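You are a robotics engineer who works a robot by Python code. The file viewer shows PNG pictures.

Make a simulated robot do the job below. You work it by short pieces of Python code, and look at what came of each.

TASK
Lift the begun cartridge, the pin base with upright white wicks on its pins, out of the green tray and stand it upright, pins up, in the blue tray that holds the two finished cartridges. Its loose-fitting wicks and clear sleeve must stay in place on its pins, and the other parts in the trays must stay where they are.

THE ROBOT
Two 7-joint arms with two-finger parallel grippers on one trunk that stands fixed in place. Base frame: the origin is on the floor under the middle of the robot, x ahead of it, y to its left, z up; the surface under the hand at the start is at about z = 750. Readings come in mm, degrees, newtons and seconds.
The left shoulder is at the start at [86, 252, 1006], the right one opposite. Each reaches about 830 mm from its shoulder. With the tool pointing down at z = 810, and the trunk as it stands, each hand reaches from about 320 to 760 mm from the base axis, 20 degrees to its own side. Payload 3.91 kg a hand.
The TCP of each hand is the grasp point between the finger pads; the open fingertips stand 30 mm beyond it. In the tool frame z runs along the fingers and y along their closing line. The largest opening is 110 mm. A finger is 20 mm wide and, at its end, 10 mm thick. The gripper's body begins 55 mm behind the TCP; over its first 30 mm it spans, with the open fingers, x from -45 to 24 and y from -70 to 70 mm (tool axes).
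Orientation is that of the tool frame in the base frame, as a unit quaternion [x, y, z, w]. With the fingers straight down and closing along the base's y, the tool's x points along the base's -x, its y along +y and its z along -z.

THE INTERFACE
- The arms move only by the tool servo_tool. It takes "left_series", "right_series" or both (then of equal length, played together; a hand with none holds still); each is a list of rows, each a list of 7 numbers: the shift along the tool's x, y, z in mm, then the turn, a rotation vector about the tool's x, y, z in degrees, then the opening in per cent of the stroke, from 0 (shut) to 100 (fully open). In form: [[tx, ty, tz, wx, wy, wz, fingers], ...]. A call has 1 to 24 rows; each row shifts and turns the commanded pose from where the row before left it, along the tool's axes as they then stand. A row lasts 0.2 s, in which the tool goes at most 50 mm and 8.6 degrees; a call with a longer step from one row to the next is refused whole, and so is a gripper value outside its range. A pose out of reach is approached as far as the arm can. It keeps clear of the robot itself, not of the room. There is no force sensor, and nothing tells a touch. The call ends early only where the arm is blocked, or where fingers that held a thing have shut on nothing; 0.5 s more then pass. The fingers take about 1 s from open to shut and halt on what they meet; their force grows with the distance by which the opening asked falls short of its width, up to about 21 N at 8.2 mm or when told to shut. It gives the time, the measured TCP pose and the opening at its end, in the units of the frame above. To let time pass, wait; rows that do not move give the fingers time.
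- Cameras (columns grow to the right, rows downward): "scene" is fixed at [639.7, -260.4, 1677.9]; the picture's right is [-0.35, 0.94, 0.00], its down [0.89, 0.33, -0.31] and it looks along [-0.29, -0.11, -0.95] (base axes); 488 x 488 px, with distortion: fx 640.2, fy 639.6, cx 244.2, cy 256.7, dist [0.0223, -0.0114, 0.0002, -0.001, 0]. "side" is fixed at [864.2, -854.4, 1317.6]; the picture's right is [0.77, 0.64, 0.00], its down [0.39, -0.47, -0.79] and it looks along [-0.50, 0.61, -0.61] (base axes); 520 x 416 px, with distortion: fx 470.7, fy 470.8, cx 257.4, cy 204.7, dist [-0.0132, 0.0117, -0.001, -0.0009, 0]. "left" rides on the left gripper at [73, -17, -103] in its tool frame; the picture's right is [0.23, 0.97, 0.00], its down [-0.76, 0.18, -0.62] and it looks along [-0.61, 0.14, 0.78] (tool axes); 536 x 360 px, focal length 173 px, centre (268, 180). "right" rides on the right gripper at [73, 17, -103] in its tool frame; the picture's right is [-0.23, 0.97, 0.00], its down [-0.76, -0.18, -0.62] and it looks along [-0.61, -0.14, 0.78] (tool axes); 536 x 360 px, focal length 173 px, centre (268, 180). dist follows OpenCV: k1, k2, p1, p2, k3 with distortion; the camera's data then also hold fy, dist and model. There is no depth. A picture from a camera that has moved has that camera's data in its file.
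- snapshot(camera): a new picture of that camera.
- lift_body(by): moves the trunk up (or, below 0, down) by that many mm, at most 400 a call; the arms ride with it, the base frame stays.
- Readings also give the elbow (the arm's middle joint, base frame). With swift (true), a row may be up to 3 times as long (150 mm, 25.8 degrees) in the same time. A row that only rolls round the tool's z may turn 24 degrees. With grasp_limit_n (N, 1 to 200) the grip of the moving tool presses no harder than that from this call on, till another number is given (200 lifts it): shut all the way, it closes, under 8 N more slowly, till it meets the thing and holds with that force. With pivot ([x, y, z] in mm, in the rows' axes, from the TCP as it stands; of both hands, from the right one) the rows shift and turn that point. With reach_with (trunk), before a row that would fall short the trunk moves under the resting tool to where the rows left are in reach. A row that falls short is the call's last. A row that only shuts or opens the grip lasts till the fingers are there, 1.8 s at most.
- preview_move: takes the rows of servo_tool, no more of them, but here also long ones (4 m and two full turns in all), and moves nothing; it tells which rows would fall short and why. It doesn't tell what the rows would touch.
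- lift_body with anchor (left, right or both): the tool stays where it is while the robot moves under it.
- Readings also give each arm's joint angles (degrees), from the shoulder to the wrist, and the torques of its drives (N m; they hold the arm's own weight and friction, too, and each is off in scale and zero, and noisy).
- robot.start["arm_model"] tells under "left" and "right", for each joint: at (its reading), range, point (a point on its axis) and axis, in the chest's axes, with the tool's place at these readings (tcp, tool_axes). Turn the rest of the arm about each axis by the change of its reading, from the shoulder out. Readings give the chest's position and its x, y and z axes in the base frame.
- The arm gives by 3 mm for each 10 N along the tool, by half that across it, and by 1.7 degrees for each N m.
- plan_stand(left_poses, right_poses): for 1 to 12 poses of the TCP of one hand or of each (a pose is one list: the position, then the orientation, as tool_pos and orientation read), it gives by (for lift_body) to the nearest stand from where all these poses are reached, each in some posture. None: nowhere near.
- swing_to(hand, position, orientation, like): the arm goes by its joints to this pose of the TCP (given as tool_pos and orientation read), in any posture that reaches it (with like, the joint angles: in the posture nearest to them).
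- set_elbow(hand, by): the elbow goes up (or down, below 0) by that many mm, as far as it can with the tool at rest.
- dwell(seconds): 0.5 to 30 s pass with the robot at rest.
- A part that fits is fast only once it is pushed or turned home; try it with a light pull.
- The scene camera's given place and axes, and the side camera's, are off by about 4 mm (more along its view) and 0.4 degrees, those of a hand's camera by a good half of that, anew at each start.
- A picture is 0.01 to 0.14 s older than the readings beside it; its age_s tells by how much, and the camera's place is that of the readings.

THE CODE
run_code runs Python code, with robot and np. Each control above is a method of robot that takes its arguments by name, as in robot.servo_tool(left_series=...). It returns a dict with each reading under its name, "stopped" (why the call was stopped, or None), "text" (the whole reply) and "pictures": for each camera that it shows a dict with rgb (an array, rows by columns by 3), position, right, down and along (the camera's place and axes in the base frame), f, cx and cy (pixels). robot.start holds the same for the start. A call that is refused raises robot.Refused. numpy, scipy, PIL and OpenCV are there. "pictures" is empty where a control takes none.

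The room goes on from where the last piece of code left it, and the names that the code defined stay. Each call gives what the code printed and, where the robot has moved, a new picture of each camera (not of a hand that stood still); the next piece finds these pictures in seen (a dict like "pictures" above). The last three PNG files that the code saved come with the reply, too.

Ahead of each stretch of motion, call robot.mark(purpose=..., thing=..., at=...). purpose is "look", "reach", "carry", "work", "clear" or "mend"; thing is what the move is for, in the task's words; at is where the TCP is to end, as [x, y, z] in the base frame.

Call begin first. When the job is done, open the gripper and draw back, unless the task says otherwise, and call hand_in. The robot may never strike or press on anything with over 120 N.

Request:
begin()

```text
The code runs in /workdir/runs/start0.
clock: 0.0
left_tool_pos: [468.3, -47.6, 1015.4]
left_orientation: [0.0, 1.0, 0.001, 0.0]
left_grip_width: 110.0
left_joint angles: [138.2, 1.5, -70.5, 81.4, -79.5, 111.1, -95.9]
left_joint torques: [22.27, 2.12, 7.95, -2.44, 0.08, -0.01, 0.09]
left_elbow: [410.9, 230.8, 1088.8]
right_tool_pos: [313.7, -451.4, 1030.1]
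right_orientation: [0.0, 1.0, 0.0, 0.001]
right_grip_width: 109.8
right_joint angles: [63.9, 130.3, -12.6, 120.5, 130.7, -89.3, 15.3]
right_joint torques: [2.12, 10.37, 6.36, -4.55, 0.06, -0.04, -0.05]
right_elbow: [8.8, -509.9, 1203.3]
trunk travel left (down, up): [-266.0, 249.0]
chest position: [70.4, 0.5, 1017.4]
chest axes: [[0.8152, 0.0, -0.5791], [0.0, 1.0, 0.0], [0.5791, 0.0, 0.8152]]
at 0 s; pictures: scene, right, left, side
```

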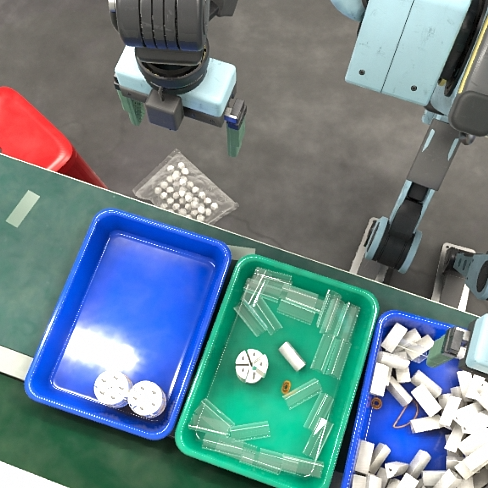

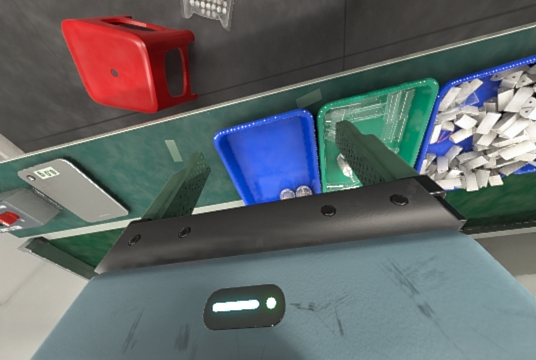

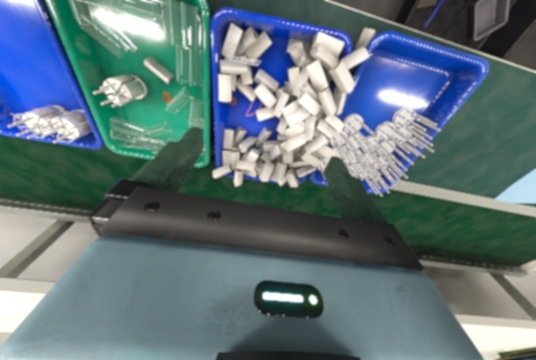

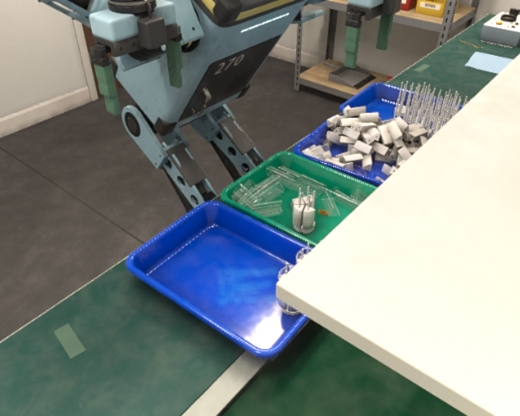

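```python
from PIL import Image
import cv2
S=robot.start
print(S.keys())
P=S['pictures']
for k,v in P.items():
    print(k,{a:b for a,b in v.items() if a!='rgb'})
def crop(p,box,s,name):
    im=Image.fromarray(p['rgb']).crop(box); im=im.resize((im.width*s,im.height*s),Image.BICUBIC); im.save(name)
crop(P['scene'],(200,310,320,430),8,'a.png')
crop(P['side'],(260,160,360,260),9,'b.png')
crop(P['left'],(70,40,190,140),8,'c.png')
print(S['arm_model'])
```

```text
dict_keys(['stopped', 'text', 'clock', 'left_tool_pos', 'left_orientation', 'left_grip_width', 'left_joint angles', 'left_joint torques', 'left_elbow', 'right_tool_pos', 'right_orientation', 'right_grip_width', 'right_joint angles', 'right_joint torques', 'right_elbow', 'trunk travel left (down, up)', 'chest position', 'chest axes', 'pictures', 'arm_model'])
scene {'position': array([ 639.7, -260.4, 1677.9]), 'right': array([-0.3458,  0.9383,  0.    ]), 'down': array([ 0.8909,  0.3283, -0.314 ]), 'along': array([-0.2946, -0.1086, -0.9494]), 'f': 640.2, 'cx': 244.2, 'cy': 256.7, 'fy': 639.6, 'dist': array([ 0.0223, -0.0114,  0.0002, -0.001 ,  0.    ]), 'model': 'radial', 'age_s': 0.114}
right {'position': array([ 239.9, -433.2, 1133.8]), 'right': array([0.2272, 0.9738, 0.    ]), 'down': array([ 0.7614, -0.1777,  0.6234]), 'along': array([ 0.6071, -0.1416, -0.782 ]), 'f': 172.7, 'cx': 268.0, 'cy': 180.0, 'age_s': 0.084}
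left {'position': array([ 394.4,  -65.2, 1118.7]), 'right': array([-0.2272,  0.9739, -0.    ]), 'down': array([0.7624, 0.1778, 0.6222]), 'along': array([ 0.6059,  0.1414, -0.7828]), 'f': 172.7, 'cx': 268.0, 'cy': 180.0, 'age_s': 0.109}
side {'position': array([ 864.2, -854.4, 1317.6]), 'right': array([0.7699, 0.6382, 0.    ]), 'down': array([ 0.3909, -0.4715, -0.7905]), 'along': array([-0.5045,  0.6086, -0.6125]), 'f': 470.7, 'cx': 257.4, 'cy': 204.7, 'fy': 470.8, 'dist': array([-0.0132,  0.0117, -0.001 , -0.0009,  0.    ]), 'model': 'radial', 'age_s': 0.103}
{'left': {'at': [138.21, 1.52, -70.48, 81.41, -79.5, 111.14, -95.93], 'range': [[-66.0, 170.0], [-23.0, 147.0], [-147.0, 147.0], [2.0, 144.0], [-164.0, 164.0], [-115.0, 115.0], [-172.0, 172.0]], 'point': [[20.0, 182.0, 0.0], [20.0, 252.0, 0.0], [86.5, 254.6, 74.4], [234.7, 232.5, 255.3], [242.7, 146.4, 310.7], [215.5, -47.4, 383.8], [247.4, -47.4, 338.9]], 'axis': [[0.0, -1.0, 0.0], [-0.7456, 0.0, 0.6664], [-0.6662, -0.0265, -0.7453], [0.7086, -0.334, -0.6216], [0.1303, 0.9277, -0.3499], [0.8109, 0.1033, 0.5759], [-0.579, 0.0001, 0.8153]], 'slides': [False, False, False, False, False, False, False], 'tcp': [325.5, -47.5, 228.9], 'tool_axes': [[-0.8153, 0.0, -0.579], [0.0001, 1.0, 0.0], [0.579, -0.0001, -0.8153]]}, 'right': {'at': [63.9, 130.34, -12.59, 120.45, 130.74, -89.27, 15.33], 'range': [[-66.0, 170.0], [-23.0, 147.0], [-147.0, 147.0], [2.0, 144.0], [-164.0, 164.0], [-115.0, 115.0], [-172.0, 172.0]], 'point': [[20.0, -182.0, 0.0], [20.0, -252.0, 0.0], [-38.0, -328.1, 28.4], [-156.1, -509.9, 118.9], [-84.4, -505.7, 192.4], [81.4, -450.4, 306.9], [113.2, -450.4, 262.0]], 'axis': [[0.0, -1.0, 0.0], [-0.44, 0.0, -0.898], [-0.5813, -0.7622, 0.2848], [-0.5721, 0.6318, 0.523], [0.7934, 0.2646, 0.5482], [0.2159, -0.9643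, 0.1531], [0.5793, 0.0002, -0.8151]], 'slides': [False, False, False, False, False, False, False], 'tcp': [191.4, -450.4, 152.0], 'tool_axes': [[-0.8151, -0.0003, -0.5793], [-0.0004, 1.0, 0.0], [0.5793, 0.0002, -0.8151]]}}
at 0 s; pictures: a.png, b.png, c.png
```

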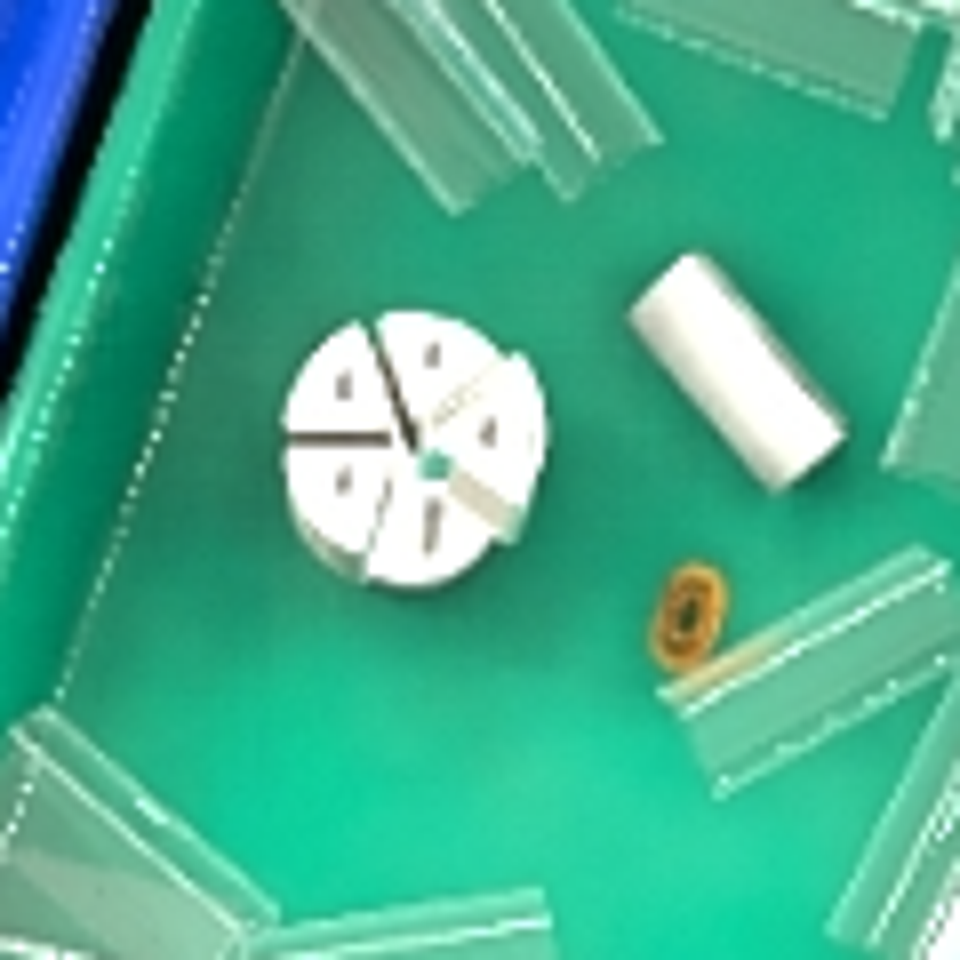

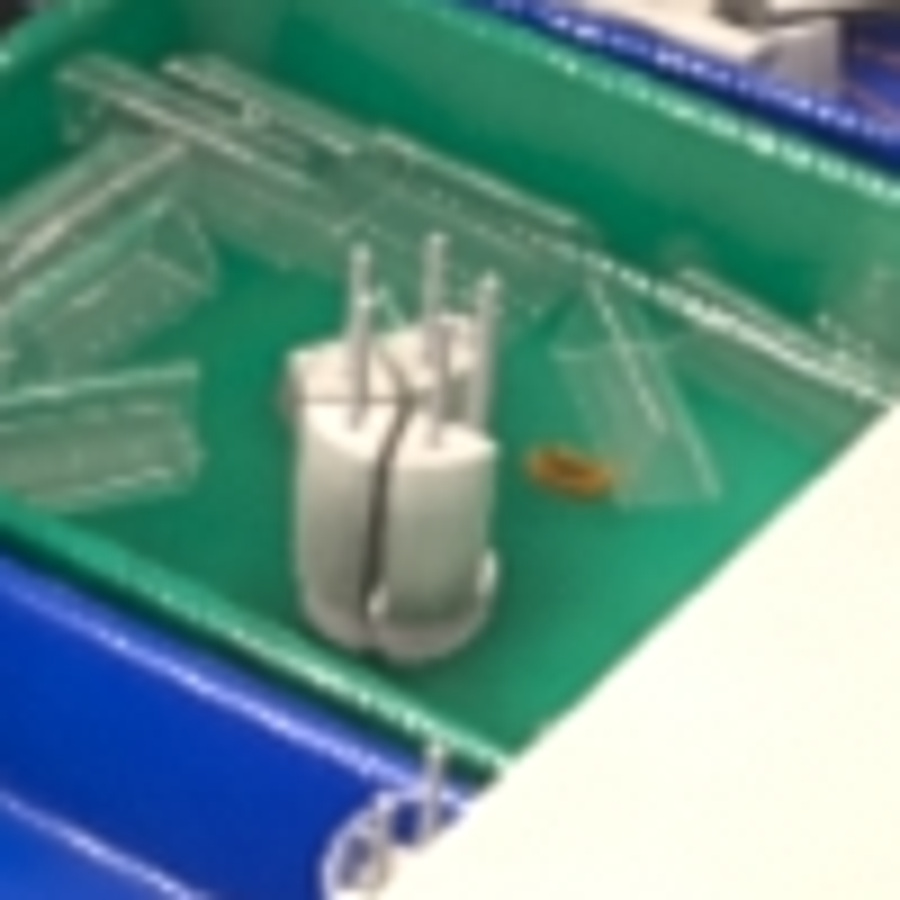

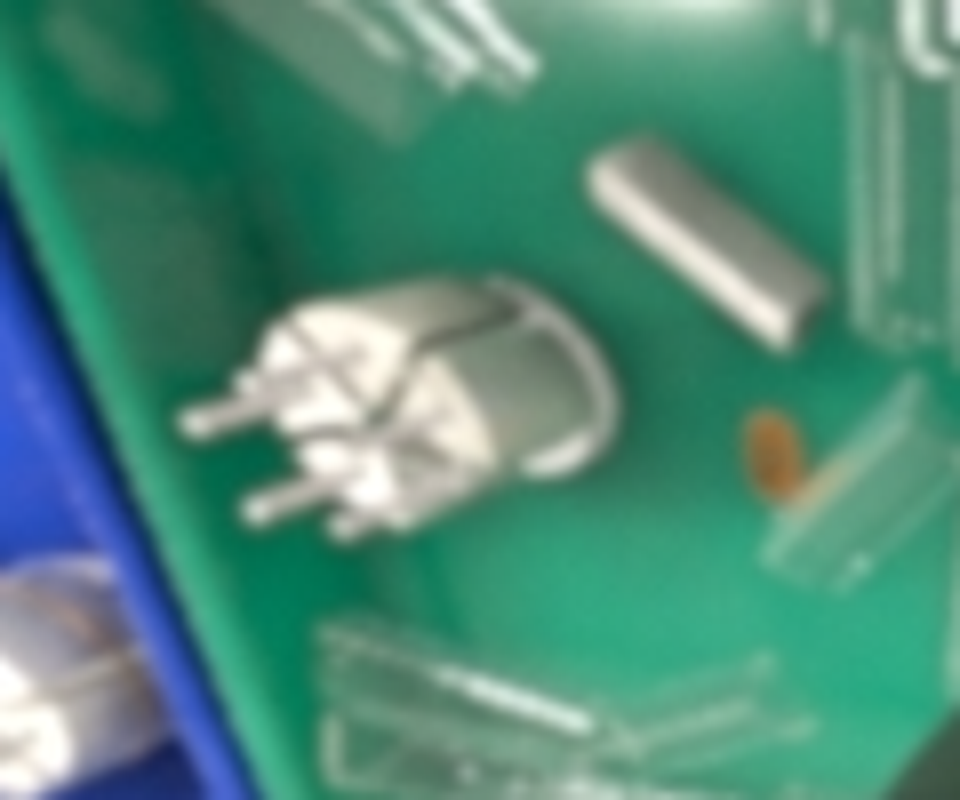

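```python
def ray(p,u,v):
    if 'dist' in p:
        K=np.array([[p['f'],0,p['cx']],[0,p['fy'],p['cy']],[0,0,1]])
        x,y=cv2.undistortPoints(np.array([[[u,v]]],float),K,np.array(p['dist']))[0,0]
    else:
        x,y=(u-p['cx'])/p['f'],(v-p['cy'])/p['f']
    d=np.array(p['along'])+x*np.array(p['right'])+y*np.array(p['down'])
    return np.array(p['position'],float),d/np.linalg.norm(d)
def atz(p,u,v,z):
    o,d=ray(p,u,v); return o+d*(z-o[2])/d[2]
def proj(p,X):
    X=np.atleast_2d(np.array(X,float))-p['position']
    c=np.stack([X@p['right'],X@p['down'],X@p['along']],1)
    if 'dist' in p:
        K=np.array([[p['f'],0,p['cx']],[0,p['fy'],p['cy']],[0,0,1]])
        return cv2.projectPoints(c,np.zeros(3),np.zeros(3),K,np.array(p['dist']))[0][:,0]
    return np.stack([p['cx']+p['f']*c[:,0]/c[:,2],p['cy']+p['f']*c[:,1]/c[:,2]],1)
def tri(obs):
    A=np.zeros((3,3));b=np.zeros(3)
    for p,u,v in obs:
        o,d=ray(p,u,v);M=np.eye(3)-np.outer(d,d);A+=M;b+=M@o
    X=np.linalg.solve(A,b)
    return X,[np.round(proj(p,X)[0]-[u,v],1) for p,u,v in obs]
sc,sd,lf=P['scene'],P['side'],P['left']
def A(x,y):return (sc,200+x/8-.5,310+y/8-.5)
def B(x,y):return (sd,260+x/9-.5,160+y/9-.5)
def C(x,y):return (lf,70+x/8-.5,40+y/8-.5)
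np.set_printoptions(precision=1,suppress=True)
print('ring',tri([A(688,617),B(570,472),C(773,455)]))
print('ring',tri([A(688,617),B(570,472)]))
for z in (750,800,830): print(z,atz(*A(415,450),z))
crop(sc,(0,180,400,488),3,'a.png')
crop(sd,(110,120,400,370),4,'b.png')
crop(P['right'],(200,60,450,220),5,'c.png')
```

```text
ring (array([ 516.5, -240.3,  760.1]), [array([2.2, 0.9]), array([0.2, 0.8]), array([-1.9, -0.7])])
ring (array([ 517.3, -243.5,  764.5]), [array([0. , 0.3]), array([-0.2, -0. ])])
750 [ 504.  -299.4  750. ]
800 [ 511.3 -297.3  800. ]
830 [ 515.7 -296.   830. ]
at 0 s; pictures: a.png, b.png, c.png
```

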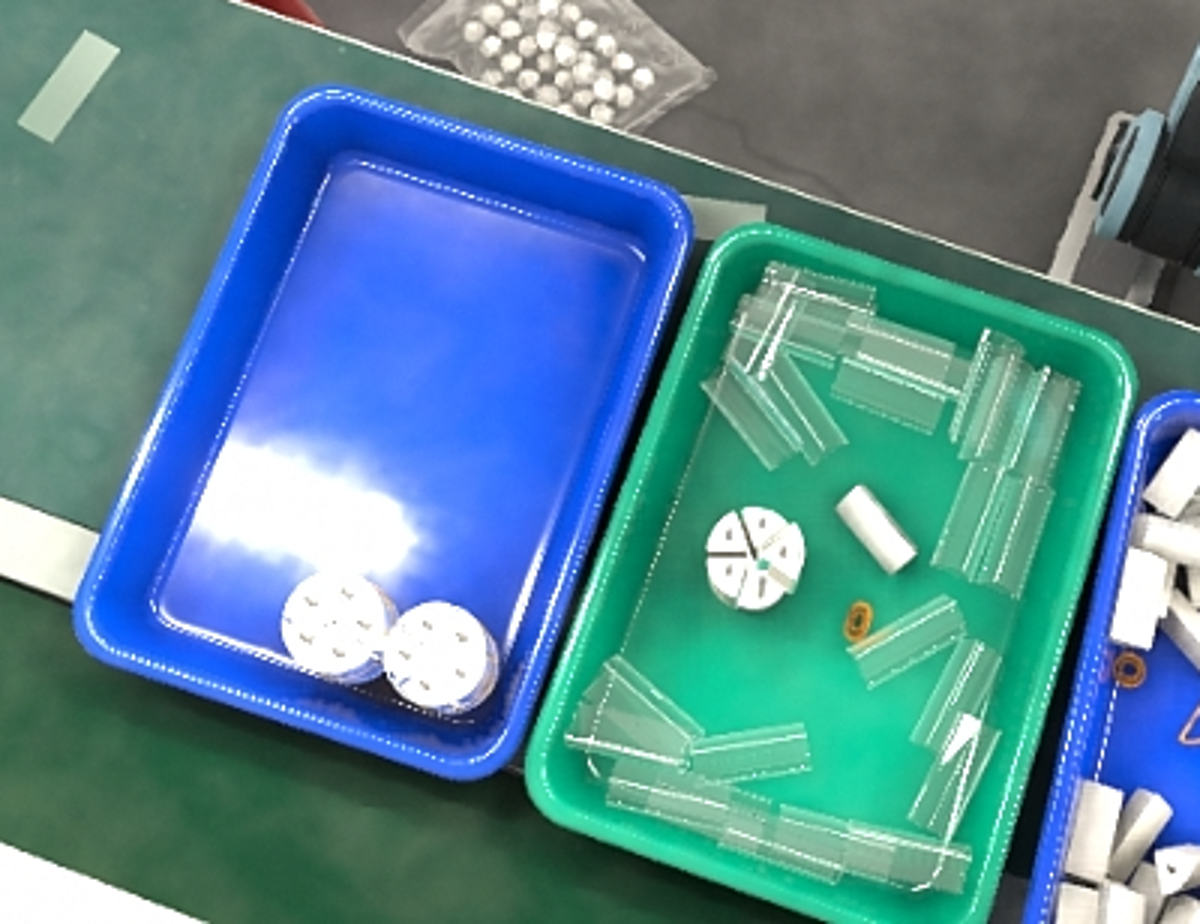

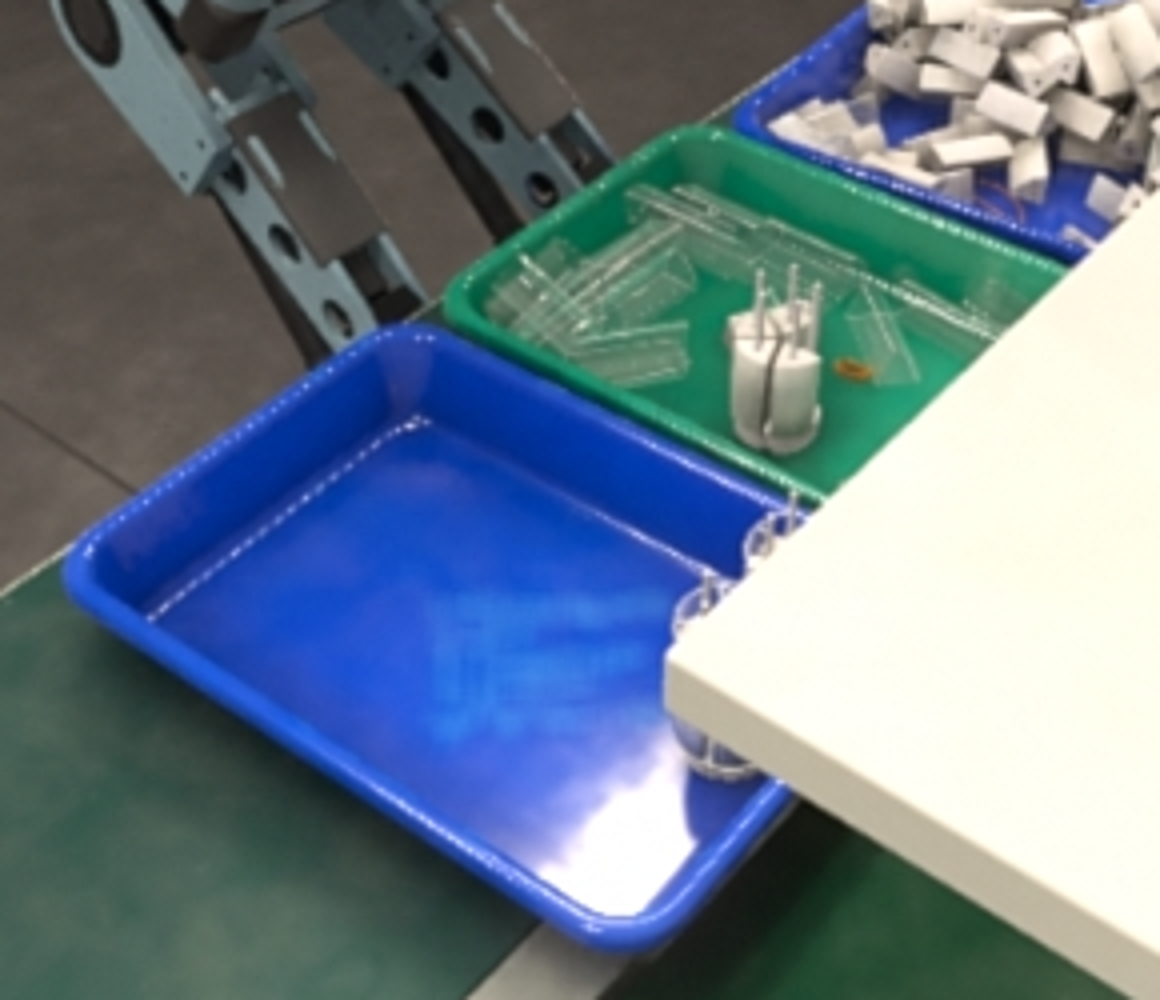

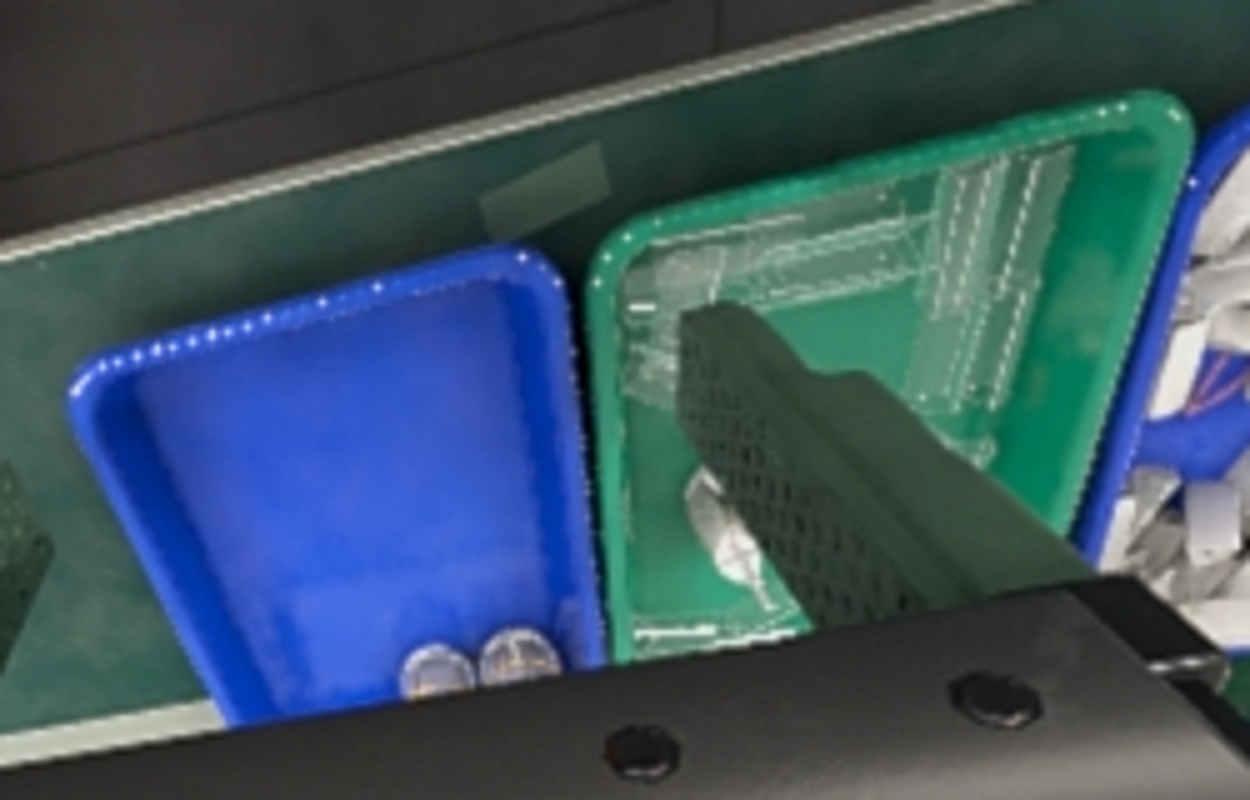

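```python
def A3(x,y):return (sc,x/3-.5,180+y/3-.5)
def B4(x,y):return (sd,110+x/4-.5,120+y/4-.5)
def R5(x,y):return (P['right'],200+x/5-.5,60+y/5-.5)
print('tape')
for a,b in [((85,30),(54,331)),((120,48),(68,324)),((52,142),(85,350)),((18,122),(71,358))]:
    print(tri([A3(*a),(sd,*b)]))
print('blue corners')
print(tri([A3(305,103),B4(75,570),R5(85,385)]))
print(tri([A3(675,200),B4(405,330),R5(535,258)]))
print(tri([A3(90,640),B4(615,940)]))
print('green')
print(tri([A3(730,240),B4(452,300),R5(610,245)]))
print(tri([A3(1115,350),B4(700,132),R5(1168,105)]))
# shelf edge
for z in (900,950,1000,1050,1100):
    print(z,atz(sc,0,460,z),atz(sc,66,487,z),atz(sd,277,283,z),atz(sd,519,57,z))
# pins: side tops
for b in [(360,248),(437,238),(490,280),(440,305),(372,292)]:
    o,d=ray(*B(*b)); print(b,[atz(*B(*b),z) for z in (835,845,855)])
for a in [(345,385),(433,355),(490,432),(432,530),(343,482)]:
    print(a,atz(*A(*a),830))
for c in [(195,422),(257,508),(345,527),(248,383),(318,455)]:
    print(c,[atz(*C(*c),z) for z in (835,845,855)])
crop(sc,(228,342,276,390),20,'a.png')
crop(sd,(280,180,330,240),18,'b.png')
crop(lf,(86,68,156,116),16,'c.png')
```

```text
tape
(array([ 370.2, -717.1,  763.2]), [array([0.3, 1. ]), array([-1.2, -0.4])])
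(array([ 372.6, -696.7,  761. ]), [array([0.4, 1.2]), array([-1.3, -0.4])])
(array([ 431. , -706.6,  761.4]), [array([0.2, 0.7]), array([-0.7, -0.2])])
(array([ 427.8, -726.7,  762.6]), [array([0.3, 0.9]), array([-1.1, -0.3])])
blue corners
(array([ 371.1, -578.8,  791.7]), [array([ 4.8, -1.1]), array([-0.6,  1.9]), array([-1.1,  2.4])])
(array([ 360.3, -387.6,  795.4]), [array([4.1, 1.2]), array([-2.7,  0.3]), array([-1.1,  2.5])])
(array([ 644. , -569.6,  792.7]), [array([-0.2, -3.5]), array([3.5, 1. ])])
green
(array([ 364.6, -357.5,  793.6]), [array([ 4.1, -2.3]), array([-1.4,  1.9]), array([-0.3,  3.4])])
(array([ 359.3, -166.6,  794.6]), [array([3.1, 1.5]), array([-3.3,  0.9]), array([-0. ,  2.8])])
900 [ 727.3 -527.8  900. ] [ 727.9 -444.1  900. ] [ 635.6 -542.   900. ] [637.4 423.1 900. ]
950 [ 721.6 -510.7  950. ] [ 722.2 -432.2  950. ] [ 663.  -579.4  950. ] [664.5 270.2 950. ]
1000 [ 716.  -493.5 1000. ] [ 716.5 -420.4 1000. ] [ 690.3 -616.8 1000. ] [ 691.7  117.2 1000. ]
1050 [ 710.4 -476.3 1050. ] [ 710.9 -408.6 1050. ] [ 717.7 -654.2 1050. ] [ 718.9  -35.8 1050. ]
1100 [ 704.7 -459.1 1100. ] [ 705.2 -396.8 1100. ] [ 745.1 -691.6 1100. ] [ 746.  -188.7 1100. ]
(360, 248) [array([ 491.4, -288.6,  835. ]), array([ 499.1, -300.3,  845. ]), array([ 506.8, -312. ,  855. ])]
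(437, 238) [array([ 501.1, -276.2,  835. ]), array([ 508.6, -288.2,  845. ]), array([ 516.1, -300.2,  855. ])]
(490, 280) [array([ 517. , -281.2,  835. ]), array([ 524.2, -293.1,  845. ]), array([ 531.4, -304.9,  855. ])]
(440, 305) [array([ 514.2, -294.1,  835. ]), array([ 521.4, -305.7,  845. ]), array([ 528.7, -317.3,  855. ])]
(372, 292) [array([ 501.7, -299. ,  835. ]), array([ 509.2, -310.5,  845. ]), array([ 516.7, -322. ,  855. ])]
(345, 385) [ 509.6 -310.6  830. ]
(433, 355) [ 499.9 -298.6  830. ]
(490, 432) [ 508.6 -285.4  830. ]
(432, 530) [ 527.  -288.9  830. ]
(343, 482) [ 524.7 -305.3  830. ]
(195, 422) [array([ 509.9, -305.5,  835. ]), array([ 505.9, -297. ,  845. ]), array([ 501.8, -288.6,  855. ])]
(257, 508) [array([ 524.1, -299.6,  835. ]), array([ 519.6, -291.4,  845. ]), array([ 515. , -283.1,  855. ])]
(345, 527) [array([ 524.1, -284.1,  835. ]), array([ 519.5, -276.4,  845. ]), array([ 515. , -268.7,  855. ])]
(248, 383) [array([ 500.4, -293.5,  835. ]), array([ 496.7, -285.5,  845. ]), array([ 493. , -277.4,  855. ])]
(318, 455) [array([ 511., -285.,  835.]), array([ 506.9, -277.3,  845. ]), array([ 502.8, -269.5,  855. ])]
at 0 s; pictures: a.png, b.png, c.png
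```

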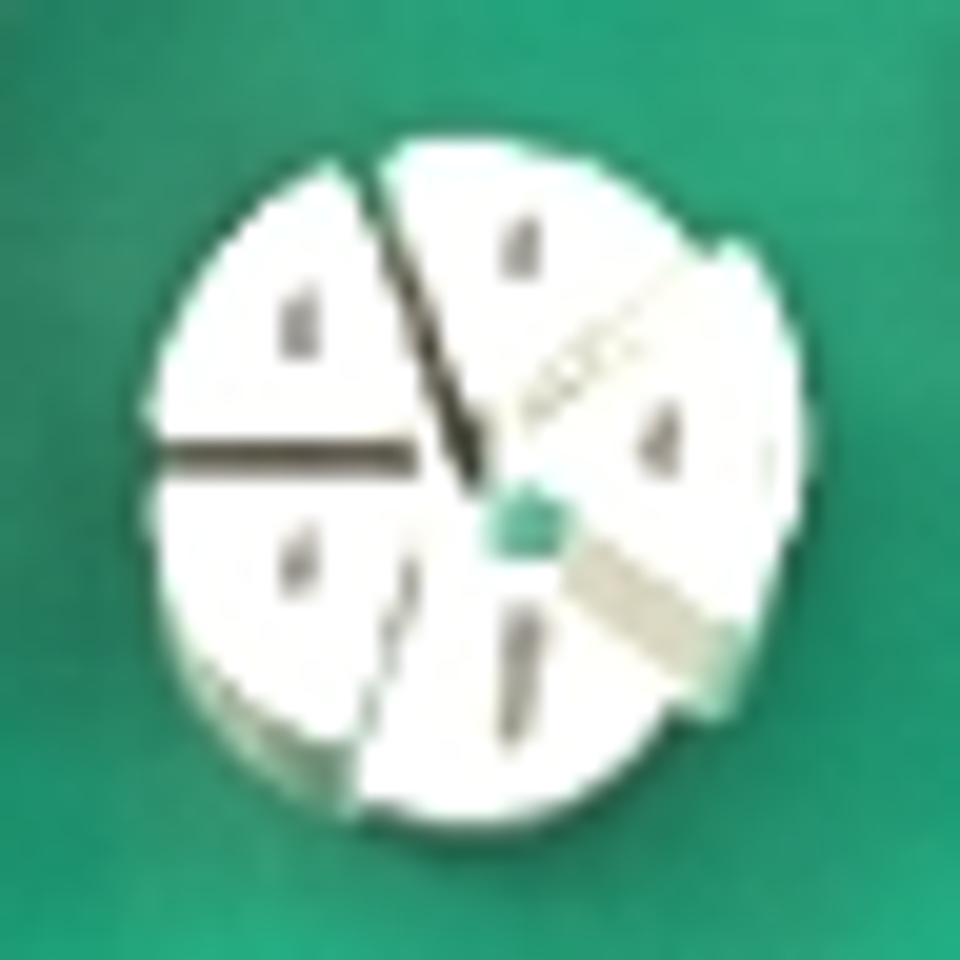

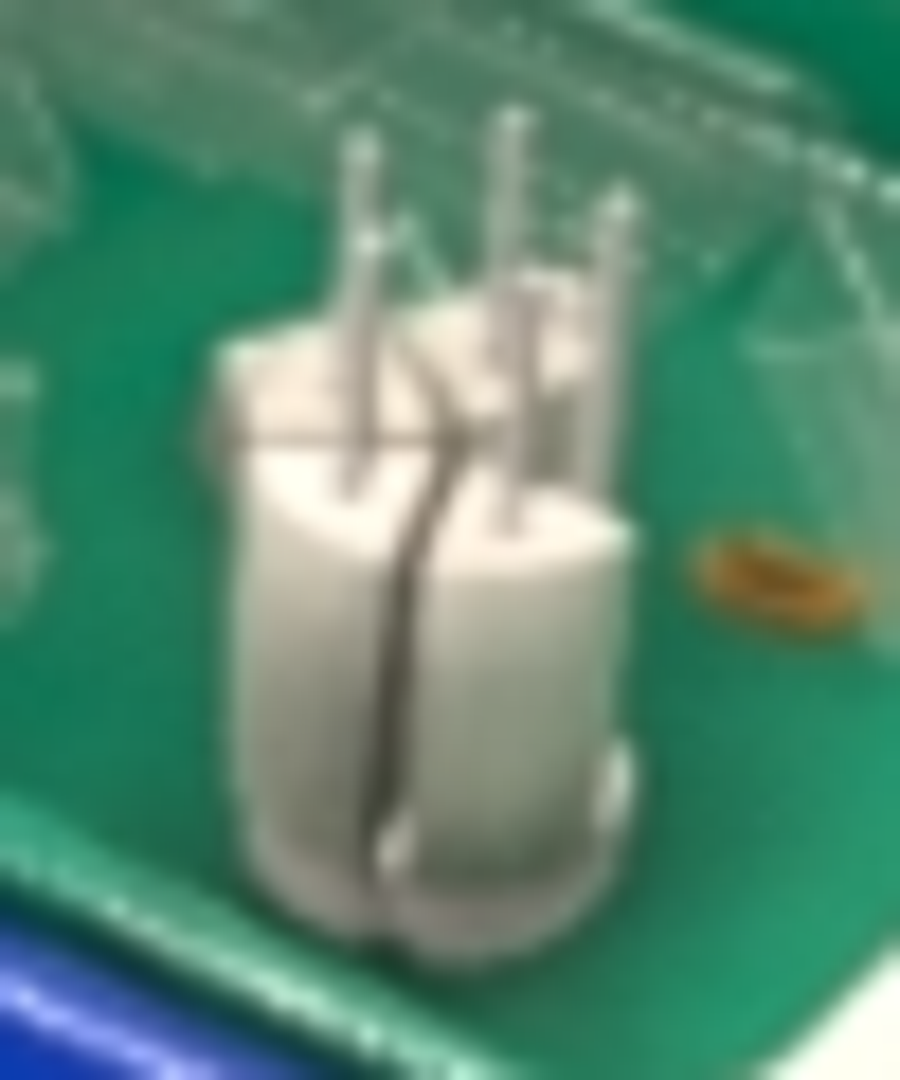

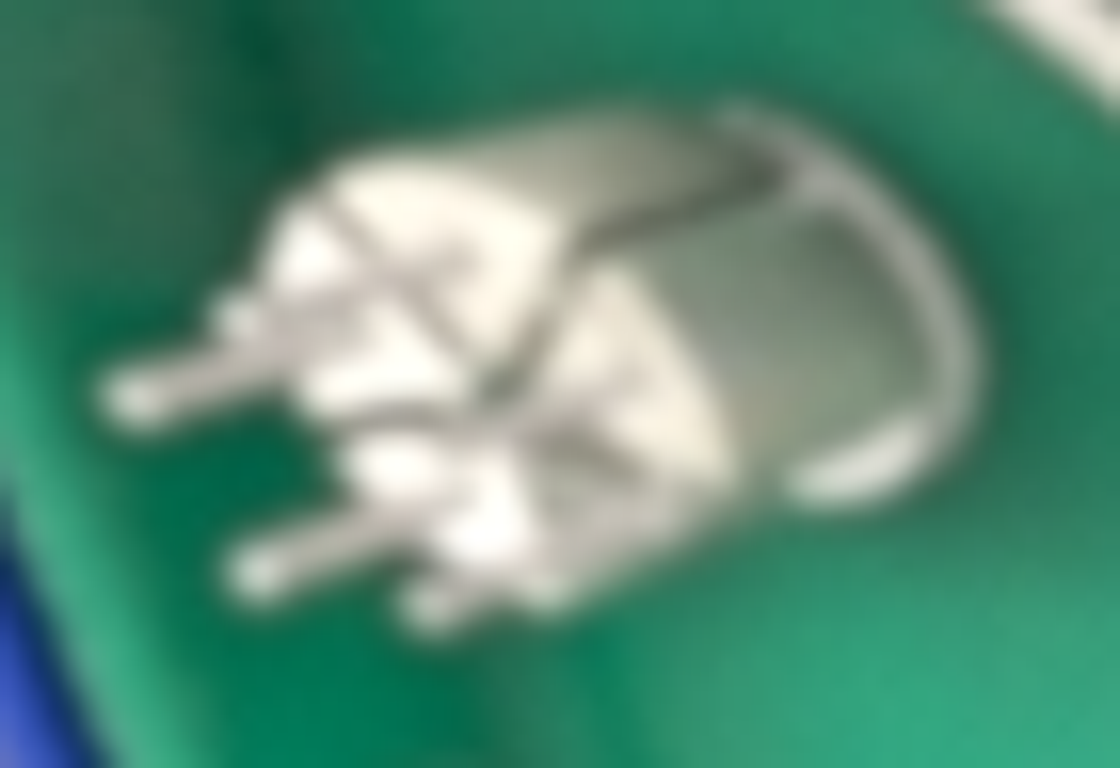

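```python
from scipy.spatial.transform import Rotation as Rot, Slerp
def Rdown(yaw):  # yaw: direction of the closing line (tool y) in the base
    a=np.radians(yaw); y=np.array([np.cos(a),np.sin(a),0]); z=np.array([0,0,-1.]); return Rot.from_matrix(np.stack([np.cross(y,z),y,z],1))
def rows_from(p0,R0,poses):
    rows=[];p=np.array(p0,float);R=R0
    for q,Rn,g in poses:
        rows.append([*R.inv().apply(np.array(q)-p),*np.degrees((R.inv()*Rn).as_rotvec()),g]); p=np.array(q,float);R=Rn
    return [[float(x) for x in r] for r in rows]
def ease(n):
    t=np.arange(1,n+1)/n; return t*t*(3-2*t)
def line(p0,R0,p1,R1,g0,g1,n):
    sl=Slerp([0,1],Rot.concatenate([R0,R1]))
    return [(np.array(p0)+(np.array(p1)-np.array(p0))*s,sl(min(s,1)),g0+(g1-g0)*s) for s in ease(n)]
p0=np.array(S['right_tool_pos']);R0=Rot.from_quat(S['right_orientation'])
p1=np.array([512,-297,915.]);R1=Rdown(38)
poses=line(p0,R0,p1,R1,100,48,14)
# arc: stay high first, come down at the end
poses=[(np.array([q[0],q[1],p0[2]+(p1[2]-p0[2])*s**1.8]),R,g) for (q,R,g),s in zip(poses,ease(14))]
rows1=rows_from(p0,R0,poses)
print(np.array(rows1))
extra=[([512,-297,845],R1,48),([512,-297,915],R1,48),([512,-475,915],R1,48),([512,-475,845],R1,48)]
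print(robot.preview_move(right_series=rows_from(p0,R0,poses+extra))['text'])
```

```text
[[ -2.9   2.3   0.1   0.    0.    0.8  99.2]
 [ -8.    6.4   0.6   0.    0.    2.1  97.1]
 [-11.9  10.3   1.9   0.    0.    3.3  93.9]
 [-14.5  14.    3.8   0.    0.    4.2  89.7]
 [-15.6  17.5   6.3   0.    0.    4.9  84.8]
 [-15.4  20.5   9.    0.    0.    5.3  79.5]
 [-14.   22.8  11.6   0.    0.    5.5  74. ]
 [-11.7  24.   13.7   0.    0.    5.5  68.5]
 [ -9.   24.   15.1   0.    0.    5.3  63.2]
 [ -6.2  22.6  15.4   0.    0.    4.9  58.3]
 [ -3.6  19.8  14.5   0.    0.    4.2  54.1]
 [ -1.7  15.7  12.1   0.    0.    3.3  50.9]
 [ -0.5  10.2   8.2   0.    0.    2.1  48.8]
 [ -0.1   3.7   3.    0.    0.    0.8  48. ]]
every row is in reach
at 0 s; pictures: scene, side
```

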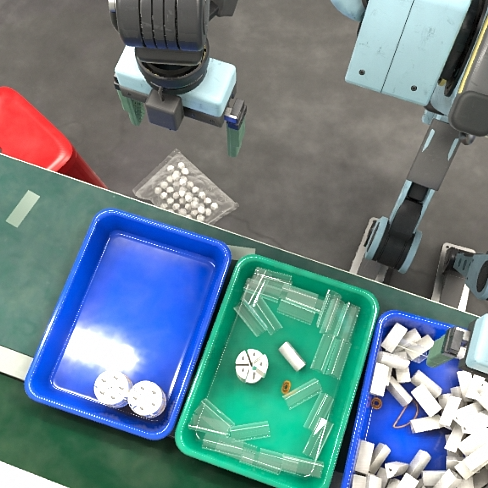

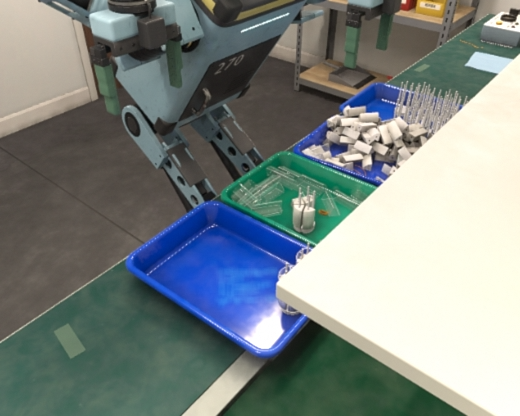

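```python
p1=np.array([513,-296,893.])
poses=line(p0,R0,p1,R1,100,48,14)
poses=[(np.array([q[0],q[1],p0[2]+(p1[2]-p0[2])*s**2.2]),R,g) for (q,R,g),s in zip(poses,ease(14))]
robot.mark(purpose='reach',thing='begun cartridge',at=[513,-296,848])
r1=robot.servo_tool(right_series=rows_from(p0,R0,poses))
print(r1['text'])
def snap(c): return robot.snapshot(camera=c)['pictures'][c]
h1=snap('right');s1=snap('side');l1=snap('left');c1=snap('scene')
print({a:b for a,b in h1.items() if a!='rgb'})
crop(h1,(200,70,340,200),8,'a.png')
crop(s1,(260,130,360,245),9,'b.png')
crop(l1,(20,50,170,170),7,'c.png')
```

```text
clock: 3.3
left_tool_pos: [468.0, -47.5, 1015.5]
left_orientation: [0.0, 1.0, 0.001, 0.0]
left_grip_width: 110.0
left_joint angles: [138.1, 1.5, -70.5, 81.4, -79.5, 111.1, -95.9]
left_joint torques: [21.9, 2.35, 7.72, -2.7, -0.05, -0.04, 0.07]
left_elbow: [410.9, 230.8, 1088.8]
right_tool_pos: [512.8, -294.9, 894.1]
right_orientation: [0.438, 0.899, -0.001, -0.001]
right_grip_width: 52.8
right_joint angles: [-7.7, 136.0, 39.1, 105.5, 118.7, -70.0, 93.4]
right_joint torques: [14.11, 5.54, 7.02, -3.22, 0.05, 0.05, -0.01]
right_elbow: [275.4, -467.1, 1176.6]
right joints allow a turn about the tool's z of: [80.0, -270.0]
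trunk travel left (down, up): [-266.0, 249.0]
chest position: [69.4, -0.1, 1018.5]
chest axes: [[0.8157, 0.0, -0.5785], [0.0, 1.0, -0.0001], [0.5785, 0.0001, 0.8157]]
{'position': array([ 480.8, -226.2,  997.4]), 'right': array([ 0.9,  0.4, -0. ]), 'down': array([ 0.3, -0.7,  0.6]), 'along': array([ 0.3, -0.6, -0.8]), 'f': 172.7, 'cx': 268.0, 'cy': 180.0, 'age_s': 0.104}
at 3 s; pictures: scene, right, side, a.png, b.png, c.png
```

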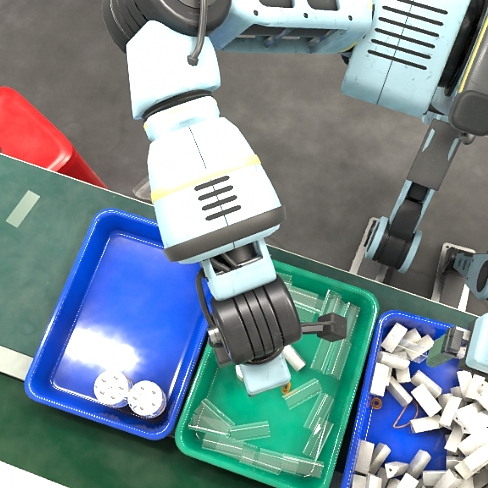

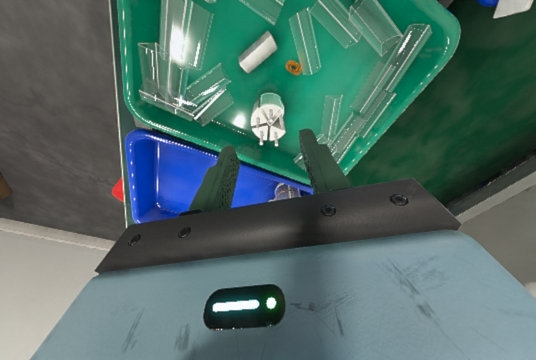

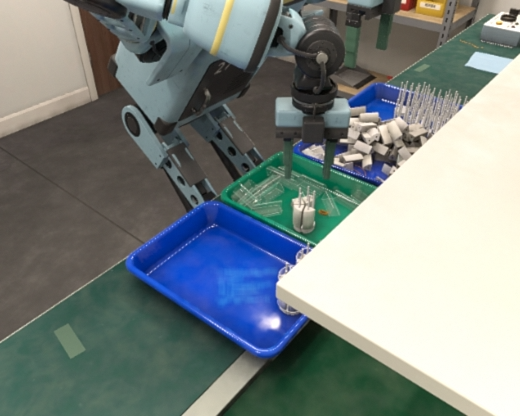

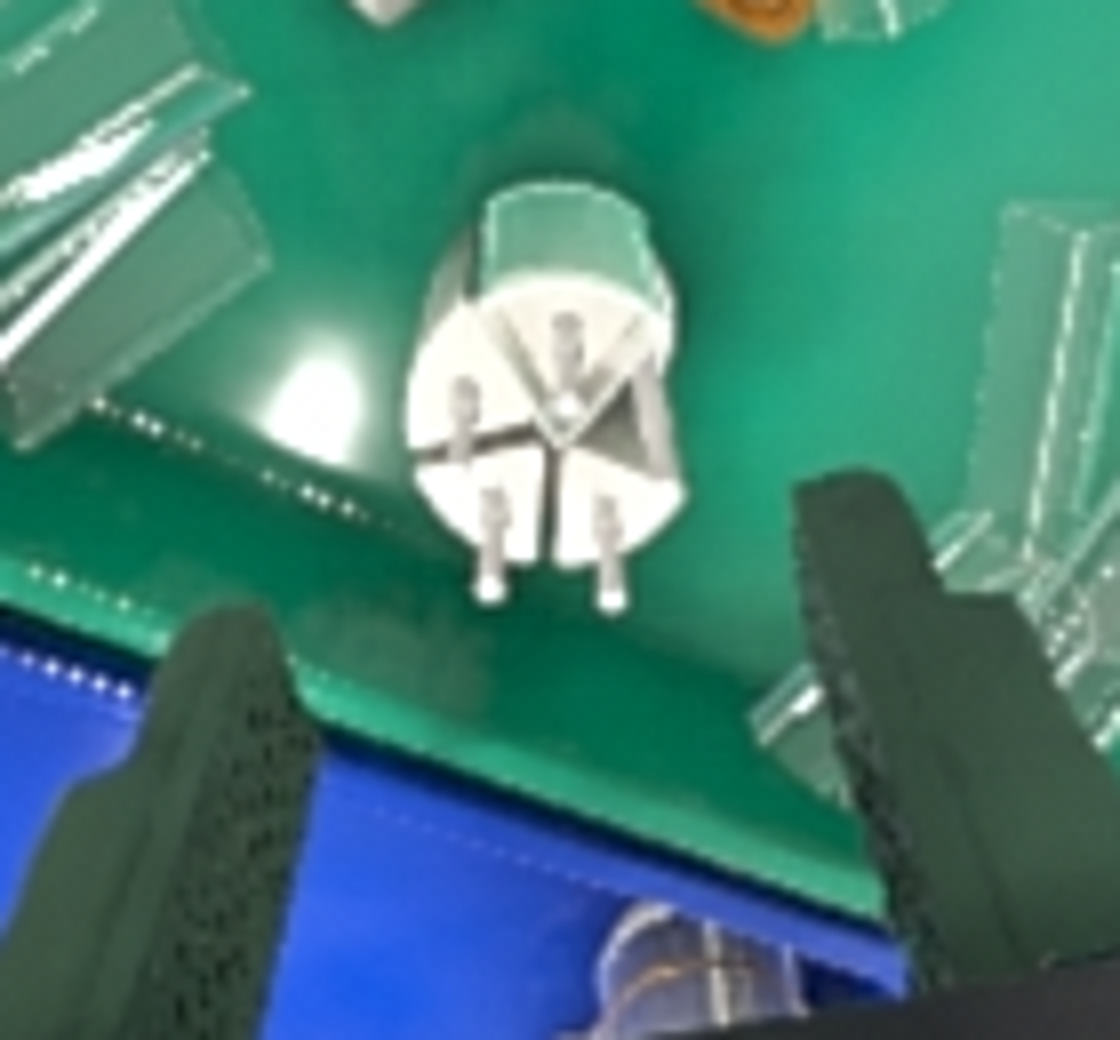

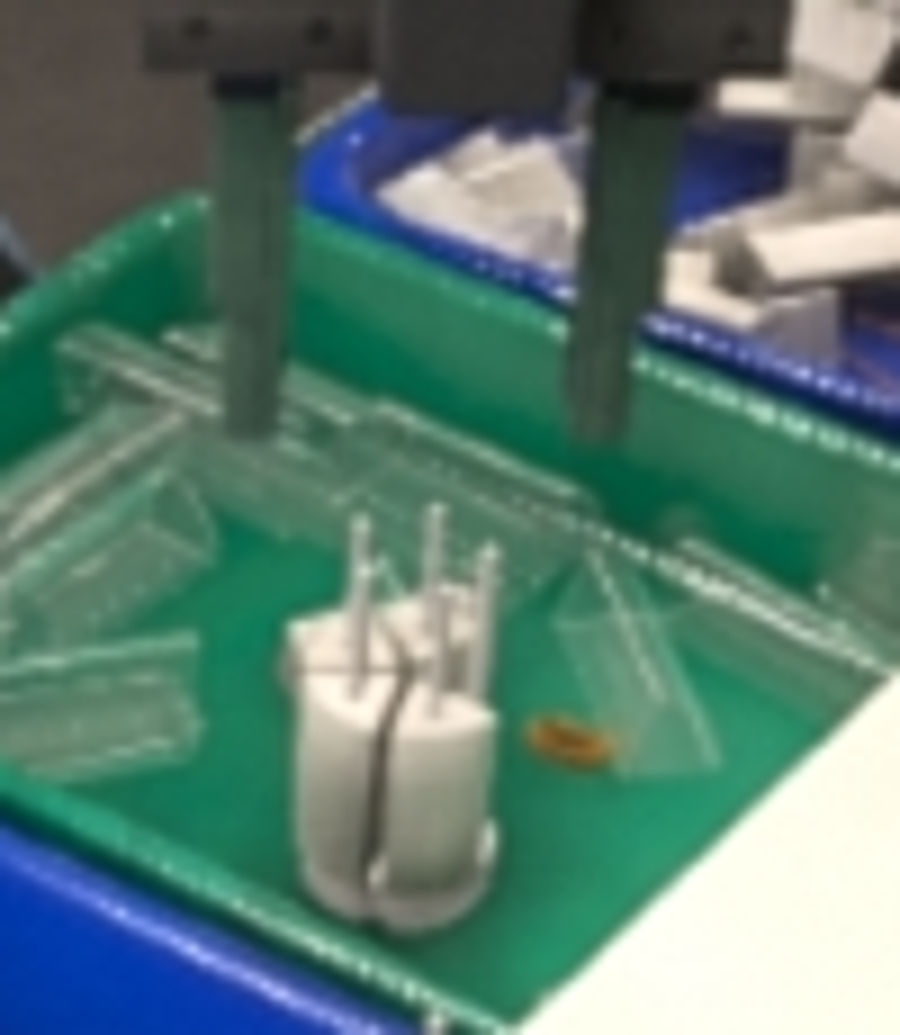

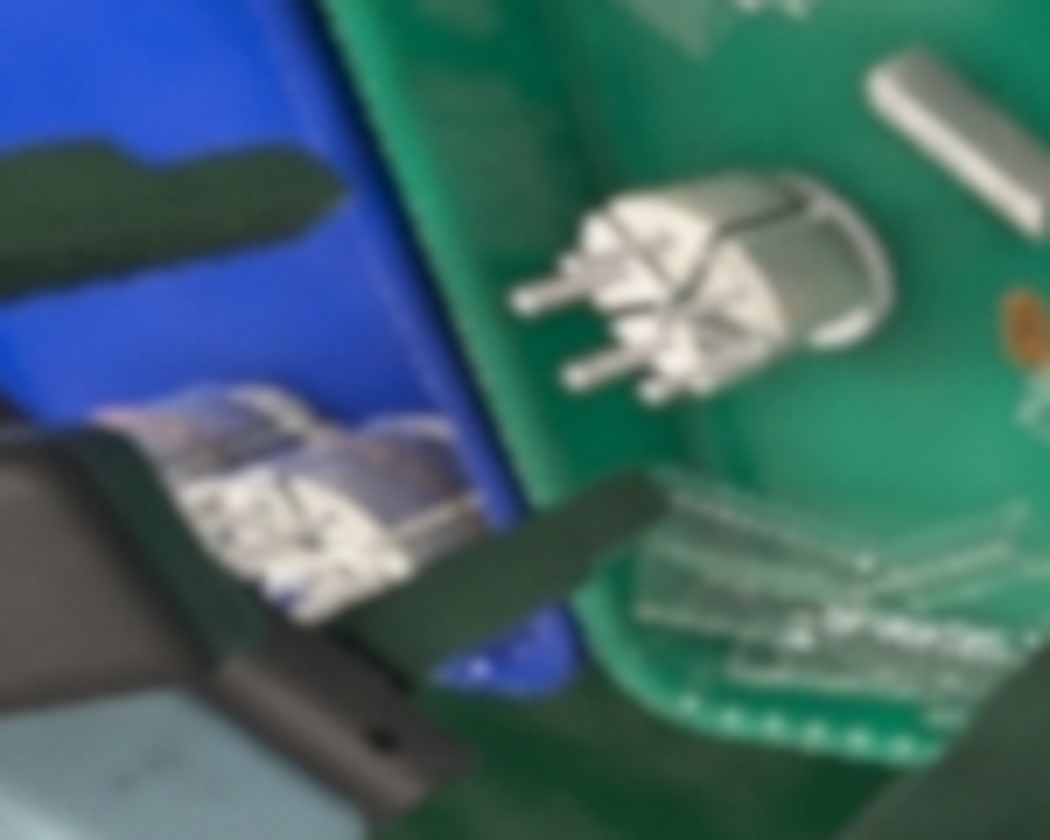

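```python
from PIL import ImageDraw
def over(p,box,s,name,lines=[],pts=[]):
    im=Image.fromarray(p['rgb']).crop(box); im=im.resize((im.width*s,im.height*s),Image.BICUBIC); d=ImageDraw.Draw(im)
    f=lambda X:[tuple((q+.5-np.array(box[:2]))*s) for q in proj(p,X)]
    for L in lines: d.line(f(L),fill=(255,0,0),width=1)
    if len(pts):
        for x,y in f(pts): d.ellipse([x-3,y-3,x+3,y+3],outline=(255,0,255))
    im.save(name)
def fingers(r):
    p=np.array(r['right_tool_pos']);R=Rot.from_quat(r['right_orientation']);w=r['right_grip_width']/2;L=[]
    for s in(-1,1):
        L.append(p+R.apply([[10,s*w,-30],[10,s*w,30],[-10,s*w,30],[-10,s*w,-30]]))
        L.append(p+R.apply([[10,s*w,30],[10,s*(w+10),30],[-10,s*(w+10),30],[-10,s*w,30]]))
    return L
over(h1,(190,80,350,215),7,'a.png',fingers(r1))
over(s1,(260,130,360,245),9,'b.png',fingers(r1))
over(l1,(0,50,170,170),7,'c.png',fingers(r1))
```

```text
at 3 s; pictures: a.png, b.png, c.png
```

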